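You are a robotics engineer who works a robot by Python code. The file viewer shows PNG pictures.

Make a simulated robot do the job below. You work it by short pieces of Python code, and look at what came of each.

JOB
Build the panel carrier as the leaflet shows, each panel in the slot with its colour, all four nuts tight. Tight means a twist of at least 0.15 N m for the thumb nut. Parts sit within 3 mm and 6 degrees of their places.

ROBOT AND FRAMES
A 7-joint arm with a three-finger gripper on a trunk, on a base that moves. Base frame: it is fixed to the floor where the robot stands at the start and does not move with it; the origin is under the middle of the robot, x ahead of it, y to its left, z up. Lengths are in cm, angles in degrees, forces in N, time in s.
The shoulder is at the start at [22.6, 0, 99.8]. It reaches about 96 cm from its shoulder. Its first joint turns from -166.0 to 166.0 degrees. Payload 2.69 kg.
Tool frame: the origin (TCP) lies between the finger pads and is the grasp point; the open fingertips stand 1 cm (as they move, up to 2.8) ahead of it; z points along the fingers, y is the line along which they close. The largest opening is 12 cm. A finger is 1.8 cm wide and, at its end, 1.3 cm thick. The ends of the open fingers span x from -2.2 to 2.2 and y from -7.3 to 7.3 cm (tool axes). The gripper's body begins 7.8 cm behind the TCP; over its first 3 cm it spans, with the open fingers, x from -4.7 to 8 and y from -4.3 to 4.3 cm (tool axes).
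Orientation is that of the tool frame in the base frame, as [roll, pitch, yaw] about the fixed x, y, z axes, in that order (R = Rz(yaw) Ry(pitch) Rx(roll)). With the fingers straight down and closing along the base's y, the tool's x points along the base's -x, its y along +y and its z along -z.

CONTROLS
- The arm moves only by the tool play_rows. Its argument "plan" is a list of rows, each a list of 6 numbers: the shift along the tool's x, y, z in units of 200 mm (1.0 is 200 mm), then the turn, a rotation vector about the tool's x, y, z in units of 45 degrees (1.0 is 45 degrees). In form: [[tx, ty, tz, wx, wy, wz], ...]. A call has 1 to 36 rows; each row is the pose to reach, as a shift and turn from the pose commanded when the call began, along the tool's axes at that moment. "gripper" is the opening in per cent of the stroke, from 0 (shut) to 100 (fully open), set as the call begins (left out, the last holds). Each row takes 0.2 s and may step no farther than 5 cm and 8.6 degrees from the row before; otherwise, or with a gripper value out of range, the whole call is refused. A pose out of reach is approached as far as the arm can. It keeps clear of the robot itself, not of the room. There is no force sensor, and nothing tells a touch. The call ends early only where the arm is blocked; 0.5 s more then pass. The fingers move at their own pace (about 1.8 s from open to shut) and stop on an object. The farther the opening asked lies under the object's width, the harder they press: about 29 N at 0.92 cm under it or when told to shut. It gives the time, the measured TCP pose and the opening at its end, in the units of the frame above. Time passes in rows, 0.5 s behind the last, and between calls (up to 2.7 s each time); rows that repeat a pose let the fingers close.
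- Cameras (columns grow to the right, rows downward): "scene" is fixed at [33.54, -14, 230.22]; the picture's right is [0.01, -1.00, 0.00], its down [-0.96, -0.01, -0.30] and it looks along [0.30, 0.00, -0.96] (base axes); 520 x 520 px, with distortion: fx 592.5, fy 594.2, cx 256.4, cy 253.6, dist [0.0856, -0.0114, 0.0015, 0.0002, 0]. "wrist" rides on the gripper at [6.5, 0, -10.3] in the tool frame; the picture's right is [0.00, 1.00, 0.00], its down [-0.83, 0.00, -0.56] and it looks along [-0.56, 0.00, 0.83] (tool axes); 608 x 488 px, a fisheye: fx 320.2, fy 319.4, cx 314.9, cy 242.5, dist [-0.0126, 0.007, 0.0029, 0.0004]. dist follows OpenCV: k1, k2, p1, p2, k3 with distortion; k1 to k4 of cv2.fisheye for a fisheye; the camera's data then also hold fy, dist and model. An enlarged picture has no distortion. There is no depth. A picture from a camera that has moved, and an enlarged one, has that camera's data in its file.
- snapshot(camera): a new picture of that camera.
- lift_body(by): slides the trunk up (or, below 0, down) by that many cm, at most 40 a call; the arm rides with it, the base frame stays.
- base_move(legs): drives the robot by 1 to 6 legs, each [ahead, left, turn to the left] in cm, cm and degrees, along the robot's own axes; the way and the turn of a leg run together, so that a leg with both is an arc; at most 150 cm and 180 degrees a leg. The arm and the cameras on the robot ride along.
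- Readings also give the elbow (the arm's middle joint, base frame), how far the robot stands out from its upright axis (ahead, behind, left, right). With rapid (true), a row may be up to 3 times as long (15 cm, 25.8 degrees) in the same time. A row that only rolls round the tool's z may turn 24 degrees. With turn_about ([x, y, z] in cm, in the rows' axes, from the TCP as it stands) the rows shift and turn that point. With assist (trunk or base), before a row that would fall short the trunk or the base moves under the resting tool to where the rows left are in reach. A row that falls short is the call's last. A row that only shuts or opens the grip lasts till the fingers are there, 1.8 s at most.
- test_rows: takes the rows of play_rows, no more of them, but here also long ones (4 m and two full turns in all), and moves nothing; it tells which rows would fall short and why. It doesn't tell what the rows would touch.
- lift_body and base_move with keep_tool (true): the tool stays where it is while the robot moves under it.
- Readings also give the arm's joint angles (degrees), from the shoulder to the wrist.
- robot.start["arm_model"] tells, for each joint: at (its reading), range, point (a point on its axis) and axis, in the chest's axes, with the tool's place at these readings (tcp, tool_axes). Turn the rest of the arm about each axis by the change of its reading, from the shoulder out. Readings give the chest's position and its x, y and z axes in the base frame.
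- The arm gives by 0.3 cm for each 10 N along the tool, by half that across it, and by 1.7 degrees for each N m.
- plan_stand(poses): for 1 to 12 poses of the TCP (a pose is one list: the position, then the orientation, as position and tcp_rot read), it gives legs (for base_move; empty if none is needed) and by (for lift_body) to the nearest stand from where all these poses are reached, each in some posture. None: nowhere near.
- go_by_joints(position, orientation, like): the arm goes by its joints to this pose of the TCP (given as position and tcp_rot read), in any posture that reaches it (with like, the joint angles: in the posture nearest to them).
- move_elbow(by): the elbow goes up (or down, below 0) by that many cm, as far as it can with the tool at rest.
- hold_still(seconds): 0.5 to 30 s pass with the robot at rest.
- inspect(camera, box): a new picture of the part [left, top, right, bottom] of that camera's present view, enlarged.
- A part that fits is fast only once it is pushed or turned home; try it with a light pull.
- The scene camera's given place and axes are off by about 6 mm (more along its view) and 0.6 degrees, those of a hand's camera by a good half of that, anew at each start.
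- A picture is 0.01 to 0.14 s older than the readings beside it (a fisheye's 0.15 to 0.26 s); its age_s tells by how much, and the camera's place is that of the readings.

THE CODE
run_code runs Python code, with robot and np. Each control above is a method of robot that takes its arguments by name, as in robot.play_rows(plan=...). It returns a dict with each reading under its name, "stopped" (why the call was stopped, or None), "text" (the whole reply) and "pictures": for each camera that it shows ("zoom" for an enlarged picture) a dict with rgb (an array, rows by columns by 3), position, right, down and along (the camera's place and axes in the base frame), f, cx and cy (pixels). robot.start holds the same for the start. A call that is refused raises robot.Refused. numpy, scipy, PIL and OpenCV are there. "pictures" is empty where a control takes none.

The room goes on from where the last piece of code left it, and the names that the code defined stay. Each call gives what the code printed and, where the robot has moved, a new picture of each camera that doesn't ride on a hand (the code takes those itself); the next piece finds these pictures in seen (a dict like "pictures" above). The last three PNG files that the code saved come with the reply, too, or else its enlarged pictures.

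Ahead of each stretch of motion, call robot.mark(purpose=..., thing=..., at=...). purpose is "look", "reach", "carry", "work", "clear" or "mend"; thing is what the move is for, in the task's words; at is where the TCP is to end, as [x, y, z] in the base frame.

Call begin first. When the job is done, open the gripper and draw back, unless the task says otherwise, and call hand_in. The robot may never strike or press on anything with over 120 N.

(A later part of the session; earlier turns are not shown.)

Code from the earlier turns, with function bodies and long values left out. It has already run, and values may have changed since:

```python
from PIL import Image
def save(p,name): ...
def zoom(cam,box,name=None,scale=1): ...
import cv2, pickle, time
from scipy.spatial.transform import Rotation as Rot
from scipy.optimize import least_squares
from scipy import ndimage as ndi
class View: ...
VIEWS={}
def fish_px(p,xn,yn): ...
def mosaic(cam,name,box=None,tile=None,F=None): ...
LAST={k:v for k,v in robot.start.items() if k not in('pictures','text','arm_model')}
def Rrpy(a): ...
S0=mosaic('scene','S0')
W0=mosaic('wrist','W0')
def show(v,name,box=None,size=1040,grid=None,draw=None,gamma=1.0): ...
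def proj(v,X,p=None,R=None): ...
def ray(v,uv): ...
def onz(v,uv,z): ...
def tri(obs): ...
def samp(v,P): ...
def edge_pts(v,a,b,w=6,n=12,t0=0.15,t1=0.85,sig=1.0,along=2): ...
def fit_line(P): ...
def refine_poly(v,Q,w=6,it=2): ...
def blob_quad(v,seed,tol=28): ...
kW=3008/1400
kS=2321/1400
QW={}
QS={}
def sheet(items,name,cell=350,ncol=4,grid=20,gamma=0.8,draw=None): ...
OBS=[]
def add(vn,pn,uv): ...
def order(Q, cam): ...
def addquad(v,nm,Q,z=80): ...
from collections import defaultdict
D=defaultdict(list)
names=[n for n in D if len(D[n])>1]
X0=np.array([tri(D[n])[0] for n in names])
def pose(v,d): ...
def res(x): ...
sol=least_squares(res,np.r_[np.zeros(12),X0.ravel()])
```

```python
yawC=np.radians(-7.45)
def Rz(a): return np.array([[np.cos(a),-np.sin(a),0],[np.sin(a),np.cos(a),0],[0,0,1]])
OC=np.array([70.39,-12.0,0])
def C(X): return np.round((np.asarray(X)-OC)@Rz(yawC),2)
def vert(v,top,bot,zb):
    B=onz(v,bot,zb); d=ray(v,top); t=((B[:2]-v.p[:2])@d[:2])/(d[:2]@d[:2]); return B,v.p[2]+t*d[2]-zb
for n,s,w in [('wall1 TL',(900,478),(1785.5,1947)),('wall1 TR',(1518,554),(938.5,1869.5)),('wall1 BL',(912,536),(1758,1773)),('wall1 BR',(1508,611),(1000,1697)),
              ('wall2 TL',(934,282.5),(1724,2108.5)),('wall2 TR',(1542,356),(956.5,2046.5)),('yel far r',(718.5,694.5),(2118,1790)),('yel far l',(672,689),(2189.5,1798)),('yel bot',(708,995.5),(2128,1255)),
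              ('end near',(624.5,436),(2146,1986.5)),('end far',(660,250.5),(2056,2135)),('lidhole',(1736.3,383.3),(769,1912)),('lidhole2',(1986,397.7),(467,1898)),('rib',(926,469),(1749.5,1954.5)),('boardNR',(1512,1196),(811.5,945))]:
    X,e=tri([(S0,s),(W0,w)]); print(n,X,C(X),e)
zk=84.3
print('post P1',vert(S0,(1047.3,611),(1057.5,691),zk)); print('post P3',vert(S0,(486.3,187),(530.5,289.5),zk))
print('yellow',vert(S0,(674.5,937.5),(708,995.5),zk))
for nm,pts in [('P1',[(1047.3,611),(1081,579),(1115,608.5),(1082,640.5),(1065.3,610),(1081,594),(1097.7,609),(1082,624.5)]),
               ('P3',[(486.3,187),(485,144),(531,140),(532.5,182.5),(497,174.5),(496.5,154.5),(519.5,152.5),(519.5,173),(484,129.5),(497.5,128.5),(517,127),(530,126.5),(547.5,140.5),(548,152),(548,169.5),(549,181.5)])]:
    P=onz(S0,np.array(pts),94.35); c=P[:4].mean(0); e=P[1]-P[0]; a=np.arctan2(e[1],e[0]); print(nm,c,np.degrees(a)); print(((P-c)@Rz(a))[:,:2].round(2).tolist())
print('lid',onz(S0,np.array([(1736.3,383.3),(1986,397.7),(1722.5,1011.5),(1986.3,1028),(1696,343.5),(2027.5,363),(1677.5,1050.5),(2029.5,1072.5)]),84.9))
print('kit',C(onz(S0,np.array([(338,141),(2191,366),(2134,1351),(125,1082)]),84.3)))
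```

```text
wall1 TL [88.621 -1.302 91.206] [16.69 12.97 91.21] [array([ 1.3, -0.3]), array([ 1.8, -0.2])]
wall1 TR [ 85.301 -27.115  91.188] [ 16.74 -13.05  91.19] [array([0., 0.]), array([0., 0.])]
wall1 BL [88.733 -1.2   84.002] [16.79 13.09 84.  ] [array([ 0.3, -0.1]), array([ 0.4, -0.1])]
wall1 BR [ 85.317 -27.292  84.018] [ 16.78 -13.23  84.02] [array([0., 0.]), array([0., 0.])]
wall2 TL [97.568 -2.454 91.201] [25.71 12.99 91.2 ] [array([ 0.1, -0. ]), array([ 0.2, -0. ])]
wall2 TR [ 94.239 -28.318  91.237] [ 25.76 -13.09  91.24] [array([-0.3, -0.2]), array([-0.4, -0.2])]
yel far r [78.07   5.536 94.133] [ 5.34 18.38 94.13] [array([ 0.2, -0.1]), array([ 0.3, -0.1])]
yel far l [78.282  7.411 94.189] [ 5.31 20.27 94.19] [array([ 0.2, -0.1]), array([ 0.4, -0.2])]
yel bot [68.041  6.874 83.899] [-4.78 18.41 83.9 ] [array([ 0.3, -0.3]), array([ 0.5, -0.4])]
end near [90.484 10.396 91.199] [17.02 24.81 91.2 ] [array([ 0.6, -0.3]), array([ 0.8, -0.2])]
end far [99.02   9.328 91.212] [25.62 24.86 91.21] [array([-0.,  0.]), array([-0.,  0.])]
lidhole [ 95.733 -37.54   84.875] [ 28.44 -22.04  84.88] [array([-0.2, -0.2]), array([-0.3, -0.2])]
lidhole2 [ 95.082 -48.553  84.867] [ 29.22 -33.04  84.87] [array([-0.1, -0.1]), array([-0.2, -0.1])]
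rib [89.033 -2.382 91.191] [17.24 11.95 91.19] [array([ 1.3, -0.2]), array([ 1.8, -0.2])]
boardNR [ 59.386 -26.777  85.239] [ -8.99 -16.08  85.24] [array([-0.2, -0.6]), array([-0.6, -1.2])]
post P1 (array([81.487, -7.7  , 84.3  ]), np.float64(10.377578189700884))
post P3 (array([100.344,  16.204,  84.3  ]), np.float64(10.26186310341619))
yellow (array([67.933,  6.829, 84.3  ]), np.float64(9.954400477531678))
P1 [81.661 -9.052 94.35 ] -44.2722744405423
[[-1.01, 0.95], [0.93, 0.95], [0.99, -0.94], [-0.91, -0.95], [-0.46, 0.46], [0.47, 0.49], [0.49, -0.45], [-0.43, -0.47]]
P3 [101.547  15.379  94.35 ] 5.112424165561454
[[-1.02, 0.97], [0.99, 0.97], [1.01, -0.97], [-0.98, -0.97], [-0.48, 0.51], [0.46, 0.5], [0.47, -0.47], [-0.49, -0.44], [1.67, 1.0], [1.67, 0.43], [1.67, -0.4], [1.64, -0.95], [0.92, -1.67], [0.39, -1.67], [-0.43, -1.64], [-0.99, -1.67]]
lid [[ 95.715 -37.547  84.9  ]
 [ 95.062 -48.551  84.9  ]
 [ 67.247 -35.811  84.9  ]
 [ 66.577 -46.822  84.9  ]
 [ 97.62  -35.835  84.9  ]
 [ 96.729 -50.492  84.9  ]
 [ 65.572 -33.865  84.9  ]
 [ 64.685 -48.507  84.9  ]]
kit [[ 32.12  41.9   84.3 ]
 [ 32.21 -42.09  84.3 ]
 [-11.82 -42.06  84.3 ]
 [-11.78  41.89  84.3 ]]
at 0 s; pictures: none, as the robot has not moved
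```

```python
def bedges(lo,hi,top=True,bot=True,ver=True):
    x0,y0,z0=lo;x1,y1,z1=hi; c=[(x0,y0),(x1,y0),(x1,y1),(x0,y1)]; S=[]
    for i in range(4):
        a,b=c[i],c[(i+1)%4]
        if top:S.append([a+(z1,),b+(z1,)])
        if bot:S.append([a+(z0,),b+(z0,)])
        if ver:S.append([a+(z0,),a+(z1,)])
    return S
def rect(x0,y0,x1,y1,z): return bedges((x0,y0,z),(x1,y1,z),True,False,False)
def circ(x,y,z,r,n=12,a0=0):
    a=a0+np.arange(n+1)*2*np.pi/n; P=np.c_[x+r*np.cos(a),y+r*np.sin(a),np.full(n+1,z)]
    return [[P[i],P[i+1]] for i in range(n)]
def g_base(P):
    S=[];B=[]
    for i in range(6):
        y=(i-2.5)*P['pitch']
        S+=rect(-P['pl'],y-P['pw'],P['pl'],y+P['pw'],0)+rect(P['s0'],y-P['sw'],P['s1'],y+P['sw'],0)
    h=P['rh']
    for sx in(-1,1):
        for sy in(-1,1):
            x=sx*P['rx'];y=sy*P['ry']; S+=bedges((x-h,y-h,0),(x+h,y+h,P['rs']),top=False)+circ(x,y,P['rt'],P['rr'],8)
            B.append([(x-h,y-h,0),(x+h,y+h,P['rs'])]); B.append([(x-.25,y-.25,0),(x+.25,y+.25,P['rt']-.1)])
    B.append([(-9.05,-16.1,-1.4),(7.4,16.1,0)])
    return S,B
def g_post(P):
    a,h,l,g,H=P['pa'],P['ph'],P['plip'],P['pg'],P['pH']
    out=[(-a,-a),(l,-a),(l,-g),(a,-g),(a,g),(l,g),(l,a),(a,a),(a,l),(g,l),(g,a),(-g,a),(-g,l),(-a,l)]; S=[]
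    for i in range(len(out)):
        p,q=out[i],out[(i+1)%len(out)]; S+=[[p+(H,),q+(H,)],[p+(0,),q+(0,)]]
        if i not in(3,4,7,10,11): S.append([p+(0,),p+(H,)])
    S+=rect(-h,-h,h,h,H)
    B=[[(-a,-a,0),(a,a,H)],[(0,-a,0),(l,-g,H)],[(0,g,0),(l,a,H)],[(-a,0,0),(-g,l,H)],[(g,0,0),(a,l,H)]]
    return S,B
def plate(t,L,H,c):
    o=[(-L+c,0),(L-c,0),(L,c),(L,H-c),(L-c,H),(-L+c,H),(-L,H-c),(-L,c)]; S=[]
    for i in range(8):
        p,q=o[i],o[(i+1)%8]
        if i%2==0: S+=[[(s,)+p,(s,)+q] for s in(-t,t)]
        if i in(4,5): S.append([(-t,)+p,(t,)+p])
    return S,[[(-t,-L,c),(t,L,H-c)],[(-t,-L+c,0),(t,L-c,H)]]
def g_wall(P):
    S,B=plate(P['wt'],P['wL'],P['wH'],0.15); t=P['wt']
    for i in range(7):
        y=(i-3)*P['pitch']; lo,hi=y-P['ribw'],y+P['ribw']
        if i==0: lo=hi-P['ribe']
        if i==6: hi=lo+P['ribe']
        S+=[[(t+.05,lo,P['wH']),(P['ribd'],lo,P['wH'])],[(t+.05,hi,P['wH']),(P['ribd'],hi,P['wH'])],[(P['ribd'],lo,P['wH']),(P['ribd'],hi,P['wH'])]]
        B.append([(0,lo-.2,0),(P['ribd'],hi+.2,P['wH']-.5)])
    return S,B
def g_end(P): return plate(P['wt'],P['eL'],P['eH'],0.15)
def g_panel(P):
    lo,hi=(-P['nL'],-P['nt'],0),(P['nL'],P['nt'],P['nH']); return bedges(lo,hi),[[lo,hi]]
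def g_lid(P):
    lo,hi=(-P['lx'],-P['ly'],0),(P['lx'],P['ly'],P['lt']); S=bedges(lo,hi,bot=False,ver=False); h=P['lh']
    for sx in(-1,1):
        for sy in(-1,1): S+=rect(sx*P['rx']-h,sy*P['ry']-h,sx*P['rx']+h,sy*P['ry']+h,P['lt'])
    return S,[[lo,hi],[(-.9,-6.5,3.3),(.9,6.5,4.9)],[(-.9,-6,0),(.9,-4,4)],[(-.9,4,0),(.9,6,4)]]
def g_nut(P):
    r=P['nr']; H=P['nuH']; q=r*0.68
    return circ(0,0,H,r,12)+circ(0,0,H,P['nh'],8),[[(-q,-q,0),(q,q,H)],[(-r*.93,-r*.3,0),(r*.93,r*.3,H)],[(-r*.3,-r*.93,0),(r*.3,r*.93,H)]]
GEO=dict(base=g_base,post=g_post,wall=g_wall,end=g_end,panel=g_panel,lid=g_lid,nut=g_nut)
PAR=dict(pitch=4.014,pl=4.015,pw=0.9,s0=-8.7,s1=-6.5,sw=1.1,rh=0.415,rx=5.52,ry=14.25,rs=10.8,rt=12.04,rr=0.2,pa=0.98,ph=0.475,plip=1.67,pg=0.41,pH=10.35,
  wt=0.25,wL=13.17,wH=7.2,ribw=0.68,ribe=0.6,ribd=1.0,eL=4.45,eH=7.2,nL=5.05,nt=0.95,nH=10.15,lx=7.33,ly=16.05,lt=0.85,lh=0.49,nr=1.42,nuH=1.48,nh=0.35,zk=84.0)
TYPE={}
def setpart(n,t,x,y,z,yaw,rx=0,ry=0):
    TYPE[n]=t
    for k,val in zip(('x','y','z','yaw','rx','ry'),(x,y,z,yaw,rx,ry)): PAR[n+'.'+k]=val
def ppose(n,P=None):
    P=P or PAR; z=P[n+'.z']; z=P['zk'] if z is None else z
    return np.array([P[n+'.x'],P[n+'.y'],z]), Rot.from_rotvec(np.radians([P[n+'.rx'],P[n+'.ry'],0])).as_matrix()@Rz(np.radians(P[n+'.yaw']))
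def segs(n,P=None):
    P=P or PAR; t,R=ppose(n,P); return np.array(GEO[TYPE[n]](P)[0],float)@R.T+t
def fromC(x,y): return (OC+Rz(yawC)@np.array([x,y,0]))[:2]
print(C(onz(W0,QW['purpleS'],85.39)),C(onz(W0,QW['pinkS'],85.39)))
setpart('base','base',70.39,-12.0,85.39,-7.45)
for n,hole,cor in [('P1',(1081.4,609.3),(1115,608.5)),('P2',(613,539),(610.5,508.5)),('P3',(508.2,163.6),(531,140)),('P4',(861.3,166),(893,155.5))]:
    a=onz(S0,hole,94.35);b=onz(S0,cor,94.35)-a; setpart(n,'post',a[0],a[1],None,np.degrees(np.arctan2(b[1],b[0]))-45)
setpart('W1','wall',*fromC(16.98,-0.05),None,-7.45); setpart('W2','wall',*fromC(25.98,-0.05),None,-7.45)
setpart('E1','end',*fromC(21.32,25.08),None,82.55)
a=onz(S0,np.array([(426,221.5),(386.5,405)]),91.2).mean(0); setpart('E2','end',a[0],a[1],None,82.55)
pan=['yellow','blue','pink','purple','orange','green']
g=C(onz(S0,(218.5,630.5),94.15)); print(g)
for i,c in enumerate(pan): setpart(c,'panel',*fromC(0.28,19.33+i*(g[1]-18.38)/5),None,-7.45)
setpart('lid','lid',81.15,-42.18,None,-93.45)
for n,uv in [('N1',(1232.7,644.7)),('N2',(823.6,601.2)),('N3',(518.3,611.6)),('N4',(787.5,228.8))]:
    a=onz(S0,uv,85.485); setpart(n,'nut',a[0],a[1],None,0)
show(S0,'a.png',[100,100,1600,1200],size=1500,draw=[segs(n) for n in TYPE])
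```

```text
[[ -8.73 -11.16  85.39]
 [ -6.53 -11.16  85.39]
 [ -6.53  -8.97  85.39]
 [ -8.73  -8.96  85.39]] [[-8.73  8.89 85.39]
 [-6.52  8.88 85.39]
 [-6.52 11.1  85.39]
 [-8.73 11.09 85.39]]
[ 5.33 38.96 94.15]
at 0 s; pictures: a.png
```

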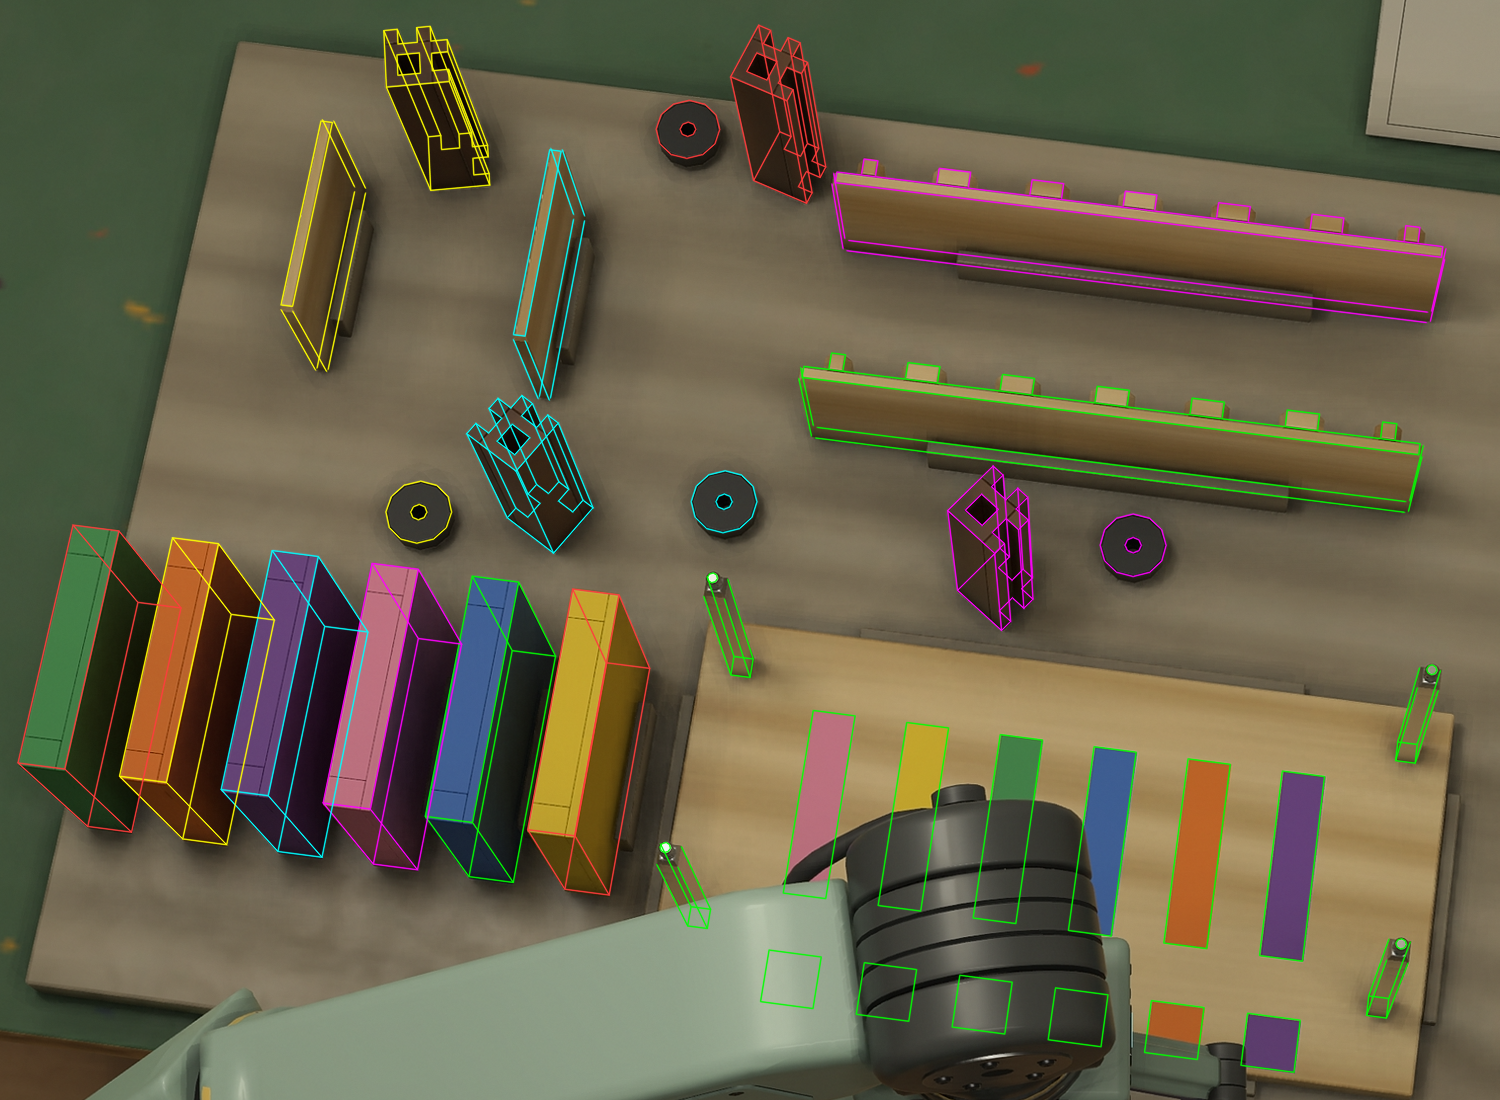

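```python
OCC=[]  # extra static occluders (t,R,lo,hi)
def all_boxes(P=None,skip=()):
    P=P or PAR; out=[]
    for n in TYPE:
        if n in skip: continue
        t,R=ppose(n,P)
        for lo,hi in GEO[TYPE[n]](P)[1]: out.append((t,R,np.array(lo,float),np.array(hi,float)))
    return out+OCC
def visible(p,X,boxes,eps=0.025):
    ok=np.ones(len(X),bool)
    for t,R,lo,hi in boxes:
        o=(p-t)@R; d=(X-p)@R; d=np.where(abs(d)<1e-9,1e-9,d)
        a=(lo+eps-o)/d;b=(hi-eps-o)/d; t0=np.minimum(a,b).max(1);t1=np.maximum(a,b).min(1)
        ok&=~((t0<t1)&(t0<1)&(t1>0))
    return ok
def collect(v,parts,w,step=10,gmin=1.2,maxn=14,sig=1.0):
    boxes=all_boxes(); out=[]; H,W=v.rgb.shape[:2]
    for n in parts:
        S=segs(n); dep=((S-v.p)@v.R)[...,2]; U=proj(v,S); L=np.linalg.norm(U[:,1]-U[:,0],axis=1)
        idx=[];ts=[]
        for i in range(len(S)):
            if dep[i].min()<3 or L[i]<3: continue
            k=int(np.clip(L[i]/step,1,maxn)); m=min(0.3,3/L[i]); idx+=[i]*k; ts+=list(m+(1-2*m)*(np.arange(k)+.5)/k)
        if not idx: continue
        idx=np.array(idx);ts=np.array(ts); X=S[idx,0]+ts[:,None]*(S[idx,1]-S[idx,0]); u=proj(v,X)
        ok=visible(v.p,X,boxes)&(u[:,0]>w+6)&(u[:,1]>w+6)&(u[:,0]<W-w-6)&(u[:,1]<H-w-6)
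        if getattr(v,'mask',None) is not None: ok&=~v.mask[np.clip(u[:,1].astype(int),0,H-1),np.clip(u[:,0].astype(int),0,W-1)]
        idx,ts,u=idx[ok],ts[ok],u[ok]
        if not len(idx): continue
        d=U[idx,1]-U[idx,0]; d/=np.linalg.norm(d,axis=1,keepdims=True); nr=np.c_[-d[:,1],d[:,0]]
        s=np.arange(-w-3,w+3.01,0.5); al=np.array([-2,-1,0,1,2.])
        Pp=u[:,None,None]+al[None,:,None,None]*d[:,None,None]+s[None,None,:,None]*nr[:,None,None]
        I0=samp(v,Pp); I=np.sqrt(I0.mean(1)+4)*0+I0.mean(1); blk=(I0.max(-1)==0).any((1,2))
        G=np.linalg.norm(ndi.gaussian_filter1d(I,sig*2,axis=1,order=1,mode='nearest'),axis=-1)*2
        pk=(G[:,1:-1]>=G[:,:-2])&(G[:,1:-1]>G[:,2:])&(abs(s[1:-1])<=w)[None]
        sc=np.where(pk,G[:,1:-1]*np.exp(-0.5*(s[1:-1]/(w*0.7))**2),0); k=sc.argmax(1)+1; ar=np.arange(len(k)); g=G[ar,k]
        den=G[ar,k-1]-2*g+G[ar,k+1]; off=s[k]+0.5*np.clip(0.5*(G[ar,k-1]-G[ar,k+1])/np.where(abs(den)<1e-9,-1e-9,den),-1,1)
        ok=(sc.max(1)>0)&(g>gmin)&~blk
        if ok.any(): out.append(dict(v=v,n=n,idx=idx[ok],ts=ts[ok],m=(u+off[:,None]*nr)[ok],nr=nr[ok],wt=np.clip(g[ok]/6,0.3,1)))
    return out
def fit(viewparts,keys,freeviews=(),ws=(6,4,3,2.5),prior=None,verbose=True,extra=None,**kw):
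    prior=prior or {}; start={k:PAR[k] for k in keys}; vs0={v.name:(v.p.copy(),v.R.copy()) for v in freeviews}
    for w in ws:
        data=[]
        for v,parts in viewparts: data+=collect(v,parts,w,**kw)
        base={v.name:(v.p.copy(),v.R.copy()) for v in freeviews}; nk=len(keys); pn=set(d['n'] for d in data)
        def unpack(x):
            P=dict(PAR); P.update(zip(keys,x[:nk])); ps={}
            for i,v in enumerate(freeviews):
                d=x[nk+6*i:nk+6*i+6]; ps[v.name]=(base[v.name][0]+d[:3],Rot.from_rotvec(np.radians(d[3:])).as_matrix()@base[v.name][1])
            return P,ps
        def rs(x,split=False):
            P,ps=unpack(x); SS={n:segs(n,P) for n in pn}; r=[]
            for d in data:
                S=SS[d['n']]; X=S[d['idx'],0]+d['ts'][:,None]*(S[d['idx'],1]-S[d['idx'],0]); v=d['v']
                r.append(((proj(v,X,*ps.get(v.name,(v.p,v.R)))-d['m'])*d['nr']).sum(1))
            if split: return r
            c=max(0.6,w/5); r=[np.sign(e)*c*np.sqrt(np.log1p((e/c)**2))*d['wt'] for e,d in zip(r,data)]
            r.append(np.array([(P[k]-start[k])/prior.get(k,prior.get(k.split('.')[-1],5.)) for k in keys]))
            for v in freeviews:
                sp,sr=prior.get(v.name,(3,3)); r.append((ps[v.name][0]-vs0[v.name][0])/sp); r.append(Rot.from_matrix(ps[v.name][1]@vs0[v.name][1].T).as_rotvec(degrees=True)/sr)
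            if extra: r.append(extra(P,ps))
            return np.concatenate(r)
        sol=least_squares(rs,np.r_[[PAR[k] for k in keys],np.zeros(6*len(freeviews))],method='lm',diff_step=None,max_nfev=12*(nk+6*len(freeviews)+1))
        rr=rs(sol.x,True); P,ps=unpack(sol.x); PAR.update(P)
        for v in freeviews: v.p,v.R=ps[v.name]
    try: sd=np.sqrt(np.diag(np.linalg.inv(sol.jac.T@sol.jac)))*0.7
    except Exception: sd=np.zeros(len(sol.x))
    if verbose:
        print(' '.join('%s/%s:%d,%.2f'%(d['v'].name,d['n'],len(e),np.median(abs(e))) for d,e in zip(data,rr)))
        print(' '.join('%s=%.3f(%+.3f,s%.3f)'%(k,PAR[k],PAR[k]-start[k],s) for k,s in zip(keys,sd)))
        for i,v in enumerate(freeviews): print(v.name,'dp',v.p-vs0[v.name][0],'dr',Rot.from_matrix(v.R@vs0[v.name][1].T).as_rotvec(degrees=True),'sd',sd[len(keys)+6*i:len(keys)+6*i+6])
    return data
def vsegs(v,parts,n=24):
    boxes=all_boxes(); out=[]
    for p in parts:
        S=segs(p); t=np.linspace(0,1,n+1); X=S[:,0,None]+t[None,:,None]*(S[:,1]-S[:,0])[:,None]
        A=X[:,:-1].reshape(-1,3);B=X[:,1:].reshape(-1,3); ok=visible(v.p,(A+B)/2,boxes)&(((A-v.p)@v.R)[:,2]>2)
        out.append(np.stack([A[ok],B[ok]],1))
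    return out
def setmask(v,polys,k=1):
    m=np.zeros(v.rgb.shape[:2],np.uint8)
    for p in polys: cv2.fillPoly(m,[(np.array(p)*k).astype(np.int32)],1)
    v.mask=m>0
setmask(S0,[[(0,730),(210,650),(240,660),(530,585),(570,545),(640,528),(720,550),(748,680),(820,685),(820,863),(0,863)]],kS)
setmask(W0,[[(40,750),(260,545),(345,545),(375,640),(230,830),(310,1005),(1010,1005),(1040,1000),(1140,900),(1100,895),(975,700),(1045,480),(1400,480),(1400,1136),(0,1136)]],kW)
for c in ['W1','W2','E1','E2']:
    t,R=ppose(c); L=7.9 if c[0]=='W' else 2.7
    OCC.append((t,R,np.array([-1.2,-L,0]),np.array([-0.3,L,1.3])))
    if c[0]=='E': OCC.append((t,R,np.array([0.3,-L,0]),np.array([1.2,L,1.3])))
parts=list(TYPE)
keys=['pitch','pl','pw','s0','s1','sw','rh','rx','ry','rt','rr','pa','ph','plip','pg','pH','wt','wL','wH','ribw','ribe','ribd','eL','eH','nL','nt','nH','lx','ly','lt','lh','nr','nuH','nh','zk']+[n+'.'+k for n in parts if n!='base' for k in('x','y','yaw')]
t0=time.time()
def ex(P,ps): return np.array([(P['pitch']-4.014)/0.0005])
fit([(S0,parts),(W0,parts)],keys,[S0,W0],ws=(4,3,2.5),extra=ex); print(time.time()-t0)
show(W0,'a.png',[600,850,2400,2200],size=1500,draw=vsegs(W0,parts))
```

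```text
S0/base:275,0.07 S0/P1:86,0.22 S0/P2:73,0.14 S0/P3:95,0.18 S0/P4:93,0.18 S0/W1:77,0.21 S0/W2:79,0.24 S0/E1:53,0.36 S0/E2:49,0.25 S0/yellow:72,0.08 S0/blue:71,0.07 S0/pink:65,0.07 S0/purple:67,0.06 S0/orange:65,0.10 S0/green:66,0.09 S0/lid:88,0.07 S0/N1:20,0.41 S0/N2:20,0.40 S0/N3:20,0.30 S0/N4:20,0.31 W0/base:620,0.18 W0/P1:130,0.26 W0/P2:77,0.24 W0/P3:34,0.14 W0/P4:55,0.21 W0/W1:99,0.26 W0/W2:86,0.32 W0/E1:73,0.15 W0/E2:13,0.10 W0/yellow:48,0.30 W0/blue:6,0.15 W0/lid:31,0.10 W0/N1:26,0.25 W0/N2:24,0.19 W0/N4:20,0.32
pitch=4.014(-0.000,s0.000) pl=4.010(-0.005,s0.003) pw=0.900(-0.000,s0.001) s0=-8.725(-0.025,s0.004) s1=-6.522(-0.022,s0.004) sw=1.099(-0.001,s0.002) rh=0.421(+0.006,s0.001) rx=5.514(-0.006,s0.003) ry=14.246(-0.004,s0.004) rt=12.050(+0.010,s0.008) rr=0.207(+0.007,s0.004) pa=0.985(+0.005,s0.002) ph=0.482(+0.007,s0.004) plip=1.682(+0.012,s0.004) pg=0.401(-0.009,s0.004) pH=10.387(+0.037,s0.009) wt=0.214(-0.036,s0.003) wL=13.182(+0.012,s0.005) wH=7.230(+0.030,s0.010) ribw=0.657(-0.023,s0.005) ribe=0.562(-0.038,s0.012) ribd=1.011(+0.011,s0.006) eL=4.515(+0.065,s0.012) eH=7.191(-0.009,s0.014) nL=5.086(+0.036,s0.004) nt=0.947(-0.003,s0.002) nH=10.176(+0.026,s0.013) lx=7.315(-0.015,s0.006) ly=16.040(-0.010,s0.007) lt=0.881(+0.031,s0.018) lh=0.500(+0.010,s0.005) nr=1.393(-0.027,s0.004) nuH=1.457(-0.023,s0.015) nh=0.364(+0.014,s0.006) zk=83.976(-0.024,s0.015) P1.x=81.678(-0.001,s0.011) P1.y=-9.015(+0.040,s0.004) P1.yaw=-132.481(+0.887,s0.157) P2.x=84.648(-0.010,s0.012) P2.y=10.142(+0.037,s0.008) P2.yaw=-38.189(-0.511,s0.183) P3.x=101.519(-0.016,s0.017) P3.y=15.442(+0.043,s0.011) P3.yaw=-84.486(-0.335,s0.239) P4.x=101.452(-0.018,s0.016) P4.y=0.530(+0.038,s0.007) P4.yaw=-115.121(-0.547,s0.247) W1.x=87.174(-0.046,s0.010) W1.y=-14.191(+0.060,s0.005) W1.yaw=-7.470(-0.020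,s0.030) W2.x=96.128(-0.016,s0.013) W2.y=-15.359(+0.059,s0.006) W2.yaw=-7.508(-0.058,s0.035) E1.x=94.857(+0.075,s0.021) E1.y=10.105(+0.001,s0.010) E1.yaw=82.579(+0.029,s0.080) E2.x=96.101(-0.001,s0.020) E2.y=20.063(+0.064,s0.012) E2.yaw=82.447(-0.103,s0.113) yellow.x=73.137(-0.037,s0.010) yellow.y=7.155(+0.024,s0.007) yellow.yaw=-7.424(+0.026,s0.061) blue.x=73.672(-0.036,s0.010) blue.y=11.236(+0.024,s0.009) blue.yaw=-7.378(+0.072,s0.069) pink.x=74.202(-0.039,s0.011) pink.y=15.311(+0.018,s0.010) pink.yaw=-7.367(+0.083,s0.077) purple.x=74.736(-0.039,s0.011) purple.y=19.385(+0.011,s0.011) purple.yaw=-7.370(+0.080,s0.082) orange.x=75.268(-0.041,s0.012) orange.y=23.463(+0.008,s0.012) orange.yaw=-7.375(+0.075,s0.083) green.x=75.798(-0.044,s0.012) green.y=27.541(+0.004,s0.014) green.yaw=-7.387(+0.063,s0.087) lid.x=81.173(+0.023,s0.011) lid.y=-42.113(+0.067,s0.010) lid.yaw=-93.419(+0.031,s0.023) N1.x=83.269(+0.048,s0.015) N1.y=-15.224(+0.043,s0.008) N1.yaw=1.353(+1.353,s2.783) N2.x=85.189(+0.038,s0.016) N2.y=2.483(+0.058,s0.010) N2.yaw=-0.235(-0.235,s2.730) N3.x=84.658(+0.026,s0.018) N3.y=15.675(+0.075,s0.016) N3.yaw=0.000(+0.000,s3.500) N4.x=102.815(+0.020,s0.022) N4.y=4.711(+0.068,s0.013) N4.yaw=0.001(+0.001,s3.500)
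S0 dp [ 0.065 -0.31  -0.073] dr [0.124 0.014 0.051] sd [0.066 0.051 0.039 0.02  0.026 0.009]
W0 dp [ 0.037 -0.011  0.027] dr [0.048 0.064 0.041] sd [0.014 0.01  0.01  0.013 0.022 0.008]
32.049041509628296
at 0 s; pictures: a.png
```

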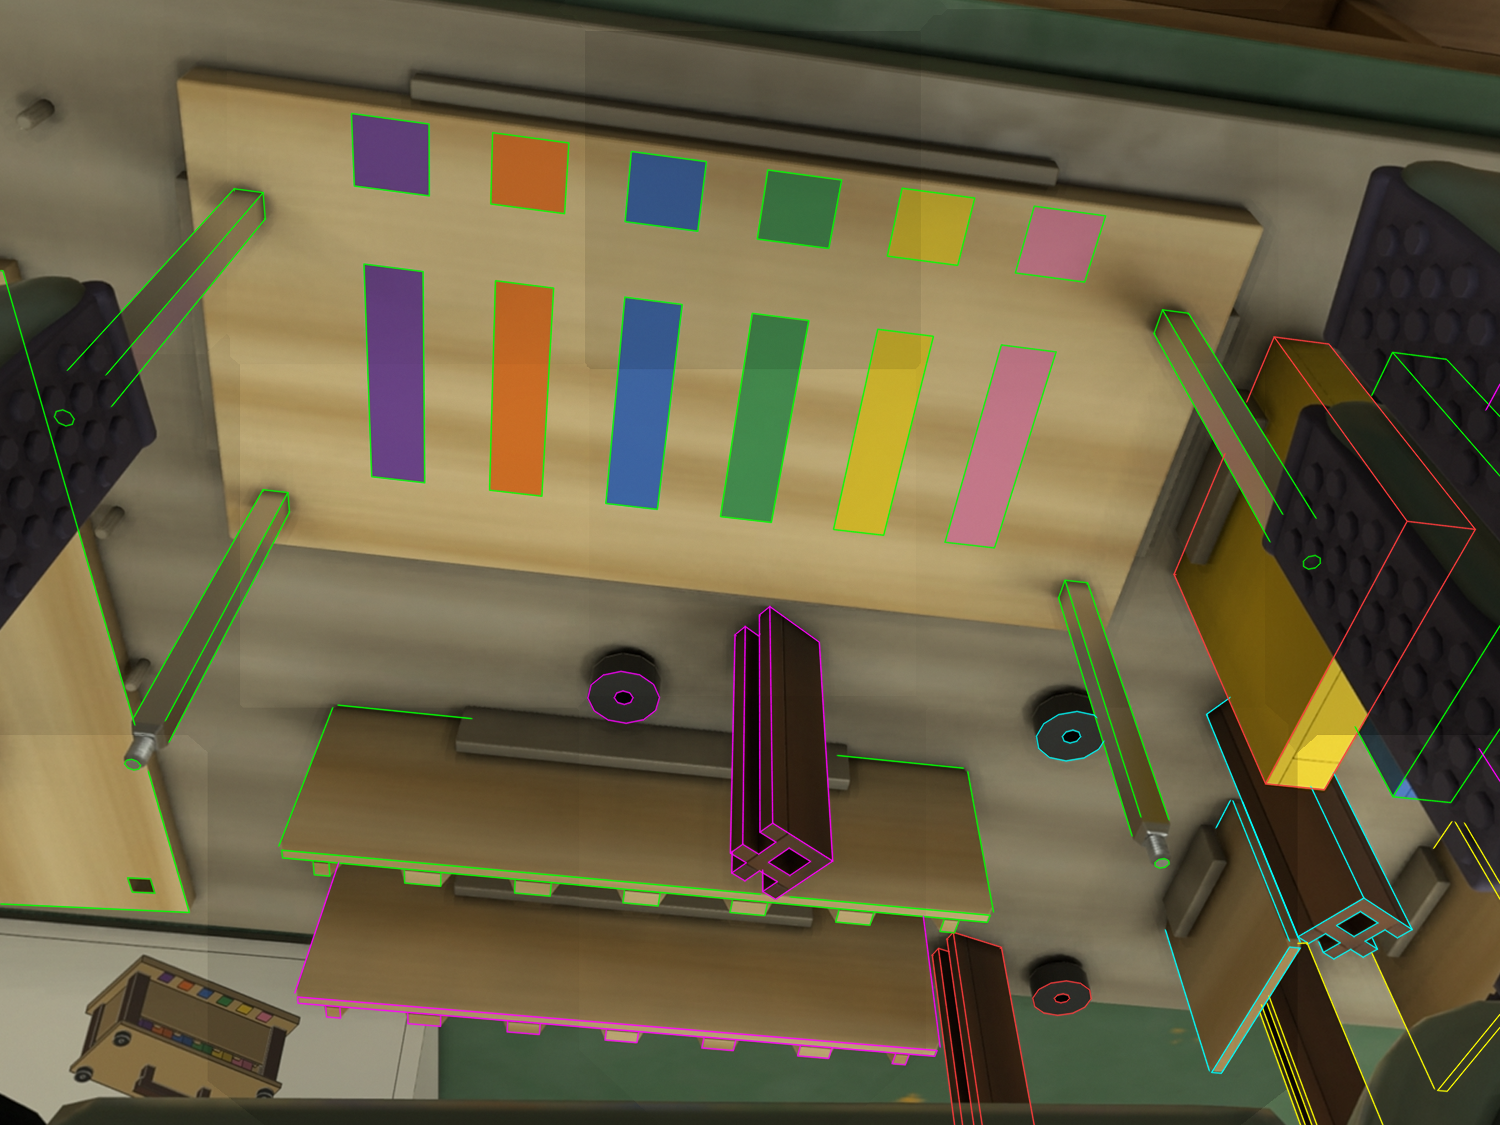

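```python
AM=robot.start['arm_model']; q0=np.array(AM['at']); QR=np.array(AM['range'])
def fk(q):
    R=np.eye(3);t=np.zeros(3); pts=[]
    for i in range(7):
        a=np.array(AM['axis'][i]);a/=np.linalg.norm(a);p=np.array(AM['point'][i]); pts.append(R@p+t)
        Ri=Rot.from_rotvec(a*np.radians(q[i]-q0[i])).as_matrix(); t=t+R@(p-Ri@p); R=R@Ri
    return R@np.array(AM['tcp'])+t, R@np.array(AM['tool_axes']).T, np.array(pts)
RN=np.diag([-1.,1,-1])
def Rpsi(psi): return Rz(np.radians(psi))@RN
def ik(p,R,q,chest):
    qs=np.array(q,float)
    def f(x):
        a,b,_=fk(x); return np.r_[a+chest-p,Rot.from_matrix(b@R.T).as_rotvec(degrees=True)*0.5,(x-qs)*0.001]
    lo=QR[:,0].copy();hi=QR[:,1].copy(); lo[6]=-720;hi[6]=720
    s=least_squares(f,np.clip(qs,lo+.01,hi-.01),bounds=(lo,hi)); return s.x,np.linalg.norm(s.fun[:6]),fk(s.x)[2][3]+chest
T={'P1':(81.7,-9,94.3),'P3':(101.5,15.4,94.3),'P3up':(101.5,15.4,106),'P4':(101.5,.5,94.3),'NLup':(66.7,2.8,109),'NL':(66.7,2.8,95.6),'NRup':(63,-25.4,109),'NR':(63,-25.4,95.6),'FRup':(74,-26.9,109),
   'W2':(96,-15.3,91.5),'E2':(96,20,91.5),'green':(75.8,27.5,94),'lid':(81,-42,89.5),'N4':(102.8,4.7,87)}
for dx,dz in((12,0),(16,0),(16,3)):
    print(dx,dz); ch=np.array([12.55+dx,-0.04,99.73+dz])
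    for n,p in T.items():
        q,e,el=ik(np.array(p),Rpsi(0),q0,ch); print('  ',n,q.round(0),round(e,2),el.round(0))
print(robot.plan_stand(poses=[list(p)+[180,0,180] for p in list(T.values())[1:13]])['text'])
print('table edge',onz(S0,np.array([(0,676),(1000,787),(1399,833)])*kS,82.5))
```

```text
12 0
   P1 [-41. 101.  72. 101.  75. 105. 116.] 0.0 [ 63.  20. 108.]
   P3 [-30. 104.  85.  33.  87. 104. 176.] 0.0 [ 67.  14. 109.]
   P3up [-19. 114.  92.  11.  83. 111. 187.] 2.03 [ 67.   7. 114.]
   P4 [-23. 104.  83.  44.  85. 104. 158.] 0.0 [ 68.  11. 109.]
   NLup [-68. 112.  49. 112.  51. 115. 119.] 0.0 [ 49.  29. 115.]
   NL [-66.  93.  57. 128.  66. 114. 112.] 0.0 [ 52.  32. 103.]
   NRup [-23. 123.  61. 103.  50. 106.  86.] 0.0 [ 63.   9. 121.]
   NR [-23. 110.  70. 119.  62.  96.  79.] 0.0 [ 66.  10. 113.]
   FRup [-15. 118.  68.  85.  62. 112.  99.] 0.0 [ 66.   5. 118.]
   W2 [-18. 101.  82.  63.  84. 102. 134.] 0.0 [ 69.   8. 107.]
   E2 [-48. 101.  82.  58.  85. 103. 168.] 0.0 [ 61.  24. 107.]
   green [-82.  95.  68.  98.  82. 111. 161.] 0.0 [ 43.  35. 104.]
   lid [  8. 100.  84.  67.  83. 100. 104.] 0.0 [ 69.  -8. 107.]
   N4 [-27.  98.  86.  45.  87.  99. 161.] 0.0 [ 68.  13. 105.]
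16 0
   P1 [-44. 101.  70. 109.  73. 105. 111.] 0.0 [ 66.  22. 108.]
   P3 [-42. 103.  81.  54.  85. 105. 166.] 0.0 [ 67.  21. 108.]
   P3up [-30. 113.  82.  30.  84. 114. 177.] 0.0 [ 69.  14. 115.]
   P4 [-32. 103.  80.  61.  83. 105. 149.] 0.0 [ 70.  16. 108.]
   NLup [-72. 111.  44. 118.  46. 115. 115.] 0.0 [ 51.  30. 115.]
   NL [-68.  91.  53. 135.  61. 115. 107.] 0.0 [ 54.  32. 102.]
   NRup [-24. 124.  58. 108.  47. 104.  81.] 0.0 [ 66.   9. 121.]
   NR [-23. 113.  69. 124.  59.  94.  74.] 0.0 [ 70.  10. 115.]
   FRup [-17. 119.  66.  92.  58. 110.  94.] 0.0 [ 69.   6. 118.]
   W2 [-23. 101.  80.  75.  82. 102. 127.] 0.0 [ 72.  11. 107.]
   E2 [-55. 100.  79.  71.  84. 103. 163.] 0.0 [ 62.  27. 106.]
   green [-87.  92.  65. 105.  81. 114. 160.] 0.0 [ 44.  36. 103.]
   lid [  6. 101.  83.  76.  81.  99.  97.] 0.0 [ 73.  -7. 107.]
   N4 [-36.  97.  84.  62.  86.  99. 153.] 0.0 [ 70.  18. 105.]
16 3
   P1 [-45.  99.  73. 111.  76. 103. 111.] 0.0 [ 66.  22. 109.]
   P3 [-43. 101.  82.  57.  85. 102. 164.] 0.0 [ 67.  21. 110.]
   P3up [-35. 110.  80.  40.  84. 112. 172.] 0.0 [ 68.  16. 116.]
   P4 [-33. 101.  81.  64.  84. 102. 148.] 0.0 [ 70.  16. 110.]
   NLup [-71. 106.  45. 122.  49. 115. 112.] 0.0 [ 52.  31. 115.]
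   NL [-70.  89.  57. 137.  65. 112. 108.] 0.0 [ 53.  33. 104.]
   NRup [-25. 123.  60. 112.  48. 101.  80.] 0.0 [ 66.   9. 124.]
   NR [-23. 110.  71. 126.  63.  92.  73.] 0.0 [ 71.  10. 116.]
   FRup [-18. 117.  67.  96.  60. 107.  92.] 0.0 [ 70.   7. 120.]
   W2 [-24.  99.  82.  77.  83. 100. 126.] 0.0 [ 72.  11. 109.]
   E2 [-56.  97.  81.  73.  85. 101. 162.] 0.0 [ 61.  28. 108.]
   green [-88.  91.  69. 107.  82. 110. 160.] 0.0 [ 43.  36. 105.]
   lid [ 5. 98. 84. 77. 83. 97. 96.] 0.0 [ 74.  -7. 108.]
   N4 [-36.  95.  85.  64.  87.  96. 152.] 0.0 [ 70.  18. 106.]
legs: [[22.5, 0.0, 0.0]]
by: 0.0
table edge [[ 62.826  36.799  82.5  ]
 [ 55.336 -32.945  82.5  ]
 [ 52.3   -60.126  82.5  ]]
at 0 s; pictures: scene
```

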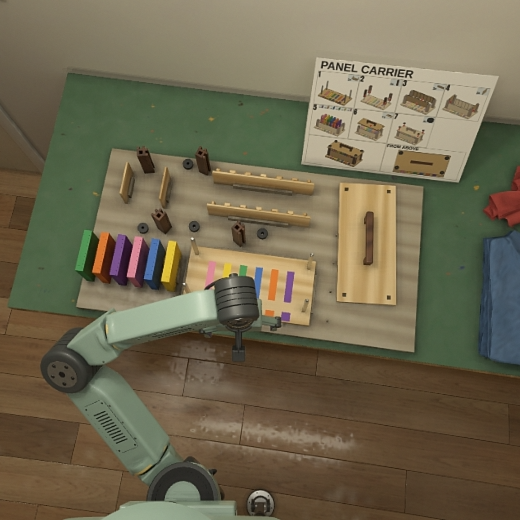

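```python
LOG=[]
def upd(r):
    global LAST
    LAST={k:v for k,v in r.items() if k not in('pictures','text')}
    LOG.append(LAST)
    print('t',r.get('time'),'pos',r.get('position'),'rot',r.get('tcp_rot'),'gap',r.get('finger_gap'),'q',r.get('joint angles'),'elbow',r.get('elbow'),'chest',r.get('chest position'),'STOP' if r.get('stopped') else '',r.get('stopped') or '')
    return r
robot.mark(purpose='reach',thing='first corner post',at=[70.8,-10.6,110.1])
r=upd(robot.base_move(legs=[[16,0,0]])); print(r['text'])
CMD=[np.array(LAST['position'],float),Rrpy(LAST['tcp_rot'])]
W1=mosaic('wrist','W1',box=[150,60,480,360],tile=130,F=1400.)
print(W1.base)
show(W1,'a.png',size=1200,draw=vsegs(W1,list(TYPE)))
```

```text
t 1.7 pos [70.76, -10.53, 110.13] rot [179.9, 0.0, 179.8] gap 12.0 q [-44.4, 113.8, 50.6, 108.2, 51.4, 115.2, 98.6] elbow [63.35, 20.83, 116.54] chest [28.53, -0.01, 99.81]  
time: 1.7
position: [70.76, -10.53, 110.13]
tcp_rot: [179.9, 0.0, 179.8]
finger_gap: 12.0
joint angles: [-44.4, 113.8, 50.6, 108.2, 51.4, 115.2, 98.6]
elbow: [63.35, 20.83, 116.54]
trunk travel left (down, up): [-57.5, 3.8]
robot x, y, heading: [15.87, -0.16, -0.2]
stands out: [59.6, 30.6, 30.6, 30.6]
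chest position: [28.53, -0.01, 99.81]
chest axes: [[1.0, -0.0021, -0.0002], [0.0021, 1.0, 0.0], [0.0002, 0.0, 1.0]]
W1 (1628, 1850, 3) 9 tiles 18.2 s
{'position': array([ 64.38, -10.51, 120.46]), 'right': array([-0.003,  1.   ,  0.   ]), 'down': array([0.832, 0.003, 0.555]), 'along': array([ 0.555,  0.002, -0.832]), 'f': 320.2, 'cx': 314.9, 'cy': 242.5, 'fy': 319.4, 'dist': array([-0.013,  0.007,  0.003,  0.   ]), 'model': 'fisheye', 'age_s': 0.208}
at 2 s; pictures: scene, a.png
```

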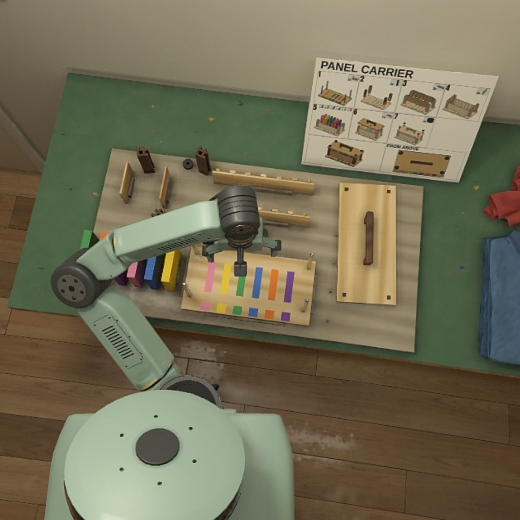

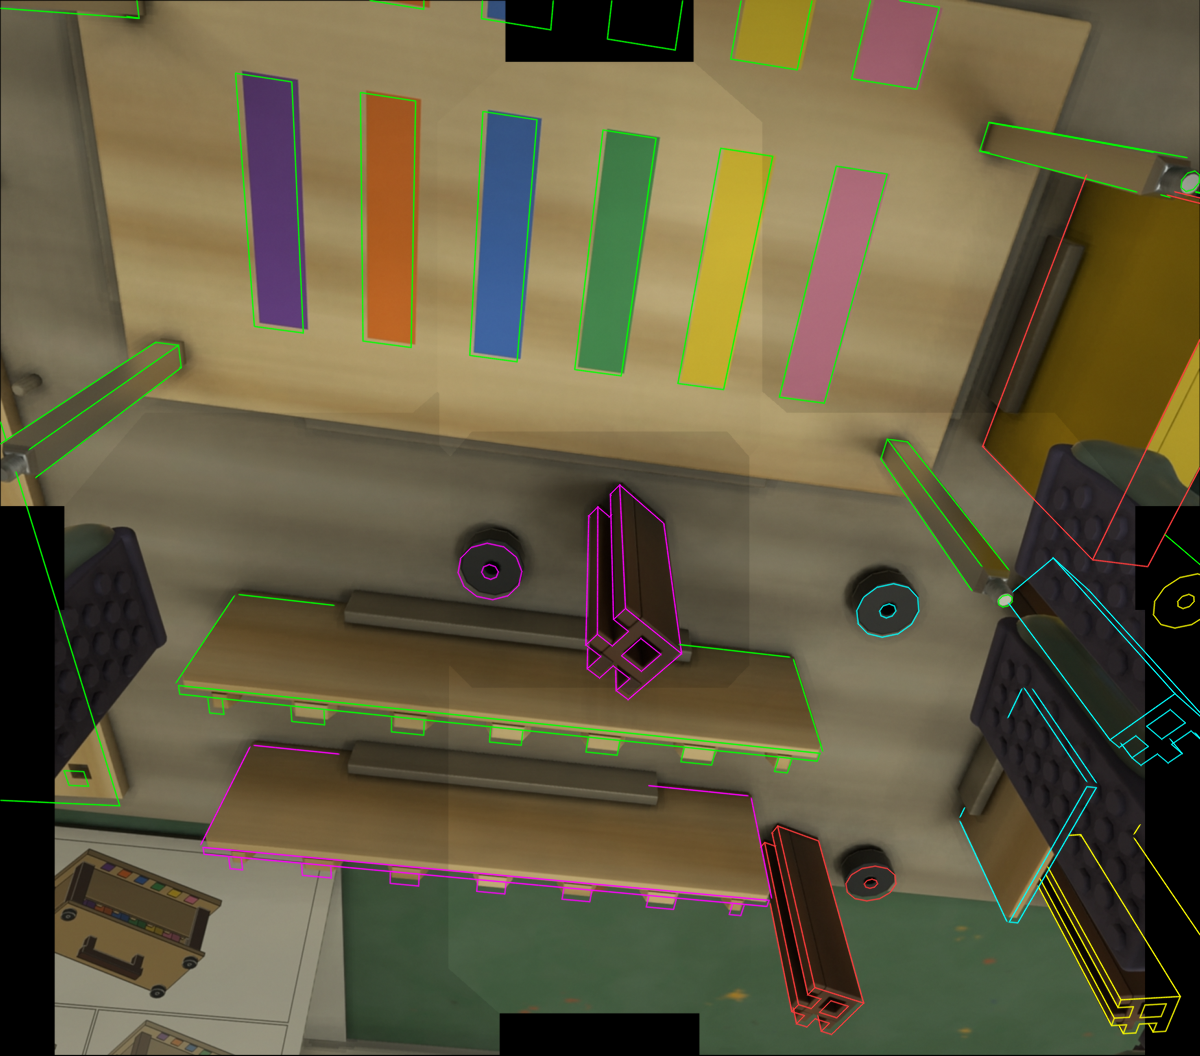

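```python
def tool_of(v): return np.array(v.last['position'],float),Rrpy(v.last['tcp_rot'])
for v in (W0,W1):
    t,R=tool_of(v); print((v.p0-t)@R); print(R.T@v.R0)
fit([(W1,list(TYPE))],[],[W1],ws=(12,8,4,3,2.5))
print(W0.p-W0.p0,Rot.from_matrix(W0.R@W0.R0.T).as_rotvec(degrees=True),W1.p-W0.p)
sheet([(W0,(740,1280),130),(W0,(2220,1150),130),(W0,(2150,1420),130),(W0,(400,1650),160),(W0,(2600,1520),160),(W0,(2460,1800),160)],'a.png',cell=480,ncol=3,grid=40,gamma=0.55)
```

```text
[  6.37    0.137 -10.4  ]
[[ 0.005 -0.831 -0.557]
 [ 1.     0.006  0.   ]
 [ 0.003 -0.557  0.831]]
[  6.38    0.016 -10.33 ]
[[ 0.007 -0.832 -0.555]
 [ 1.     0.006  0.002]
 [ 0.002 -0.555  0.832]]
W1/base:496,0.12 W1/P1:146,0.32 W1/P2:22,1.00 W1/P3:74,0.37 W1/P4:112,0.30 W1/W1:116,0.23 W1/W2:100,0.30 W1/E1:52,0.74 W1/E2:2,0.41 W1/yellow:26,0.37 W1/lid:18,0.31 W1/N1:32,0.39 W1/N2:31,0.43 W1/N4:22,0.38

W1 dp [-0.113 -0.022  0.191] dr [-0.206 -0.221  0.195] sd [0.005 0.006 0.004 0.009 0.008 0.003]
[0.024 0.002 0.026] [-0.09  -0.102  0.366] [15.803 -0.085  0.075]
at 2 s; pictures: a.png
```

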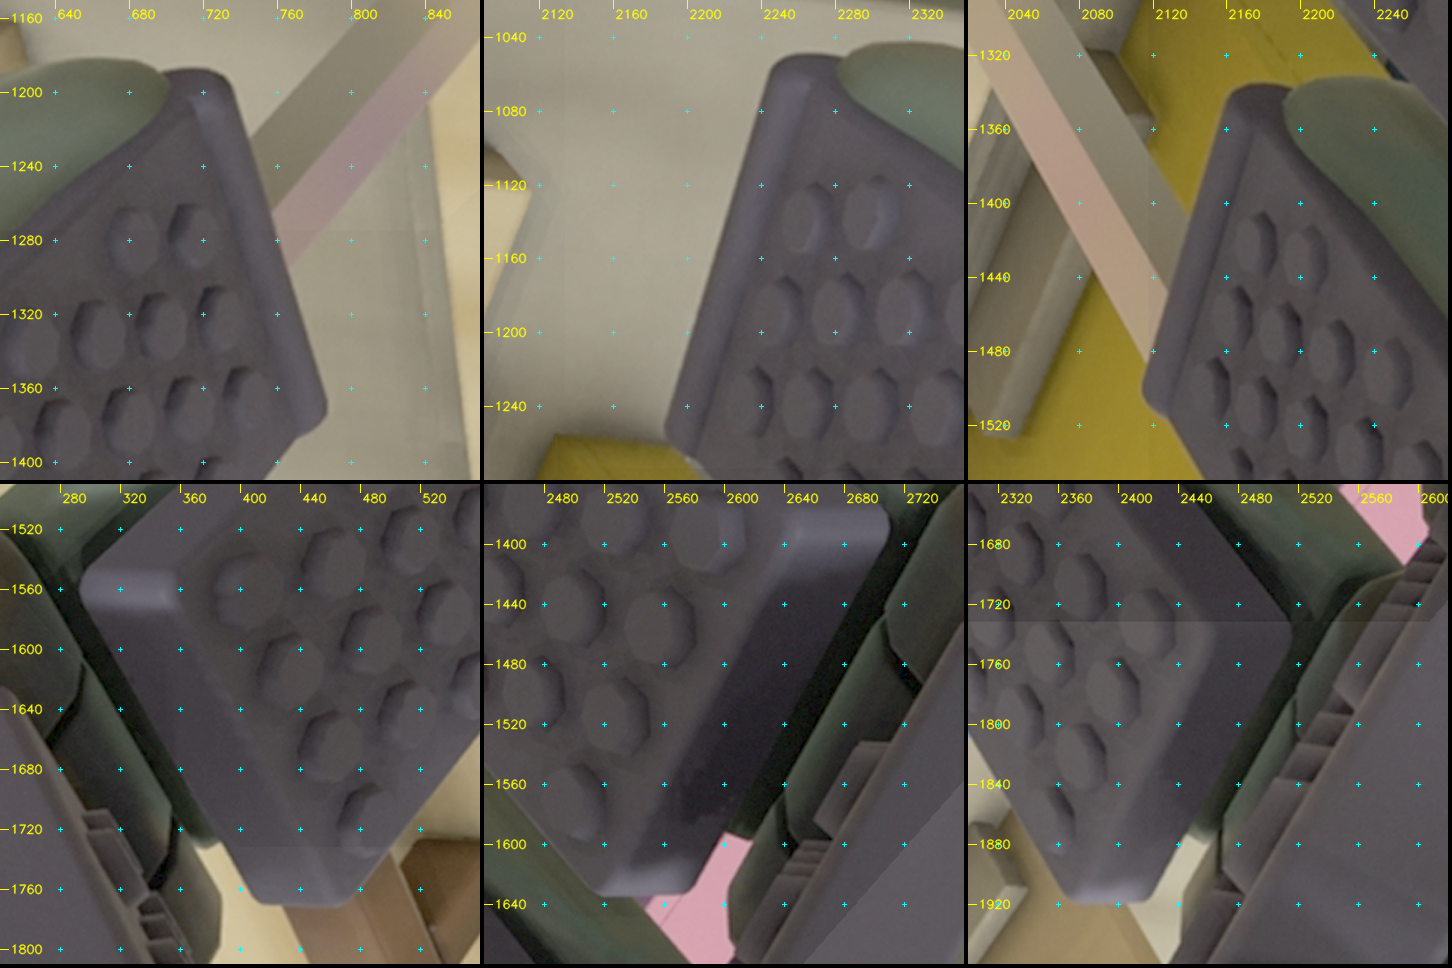

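```python
RM0=np.array([[0,1,0],[-.83,0,-.56],[-.56,0,.83]]).T; RM0=Rot.from_matrix(RM0/np.linalg.norm(RM0,axis=0)).as_matrix()
uv=np.array([(733,1192),(788,1378),(352,1560),(470,1772),(2247,1053),(2186,1255),(2640,1385),(2515,1635),(2162,1338),(2113,1508),(2465,1745),(2367,1920)],float)
def padpts(w,zr,c,g=6,zt=1.0):
    return np.array([(xc+s*w,y,z) for xc,y in((0,-g),(c,g),(-c,g)) for z in(zt,zr) for s in(1,-1)])
def f(x):
    R=Rot.from_rotvec(np.radians(x[3:6])).as_matrix()@RM0
    return np.r_[(proj(W0,padpts(*x[6:10]),x[:3],R)-uv).ravel()/3,x[3:6]/0.4,(x[:3]-[6.45,0,-10.3])/0.3,(x[9]-6)/0.2]
s=least_squares(f,[6.5,0,-10.3,0,0,0,.9,-2.5,1.3,6]); print(s.x,s.fun.round(1))
for v in (W0,W1):
    t,R=tool_of(v); print('given',Rot.from_matrix(R.T@v.R0@RM0.T).as_rotvec(degrees=True),'fitted',(v.p-t)@R,Rot.from_matrix(R.T@v.R@RM0.T).as_rotvec(degrees=True))
```

```text
[  6.17    0.193 -10.342  -0.07    1.232  -0.649   0.867  -3.813   1.29    6.088] [-0.7 -0.1 -1.6 -2.4  1.6 -0.3 -0.1  2.5 -0.   1.   1.2 -0.4 -0.2 -1.2 -0.8  0.5  0.8  0.7  1.8 -2.8 -1.6 -1.   0.2  2.6 -0.2  3.1 -1.6 -0.9  0.6 -0.1  0.4]
given [ 0.172  0.167 -0.27 ] fitted [  6.346   0.139 -10.426] [ 0.263  0.065 -0.636]
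given [ 0.087  0.286 -0.383] fitted [  6.493  -0.007 -10.521] [ 0.294  0.065 -0.578]
at 2 s; pictures: none, as the robot has not moved
```

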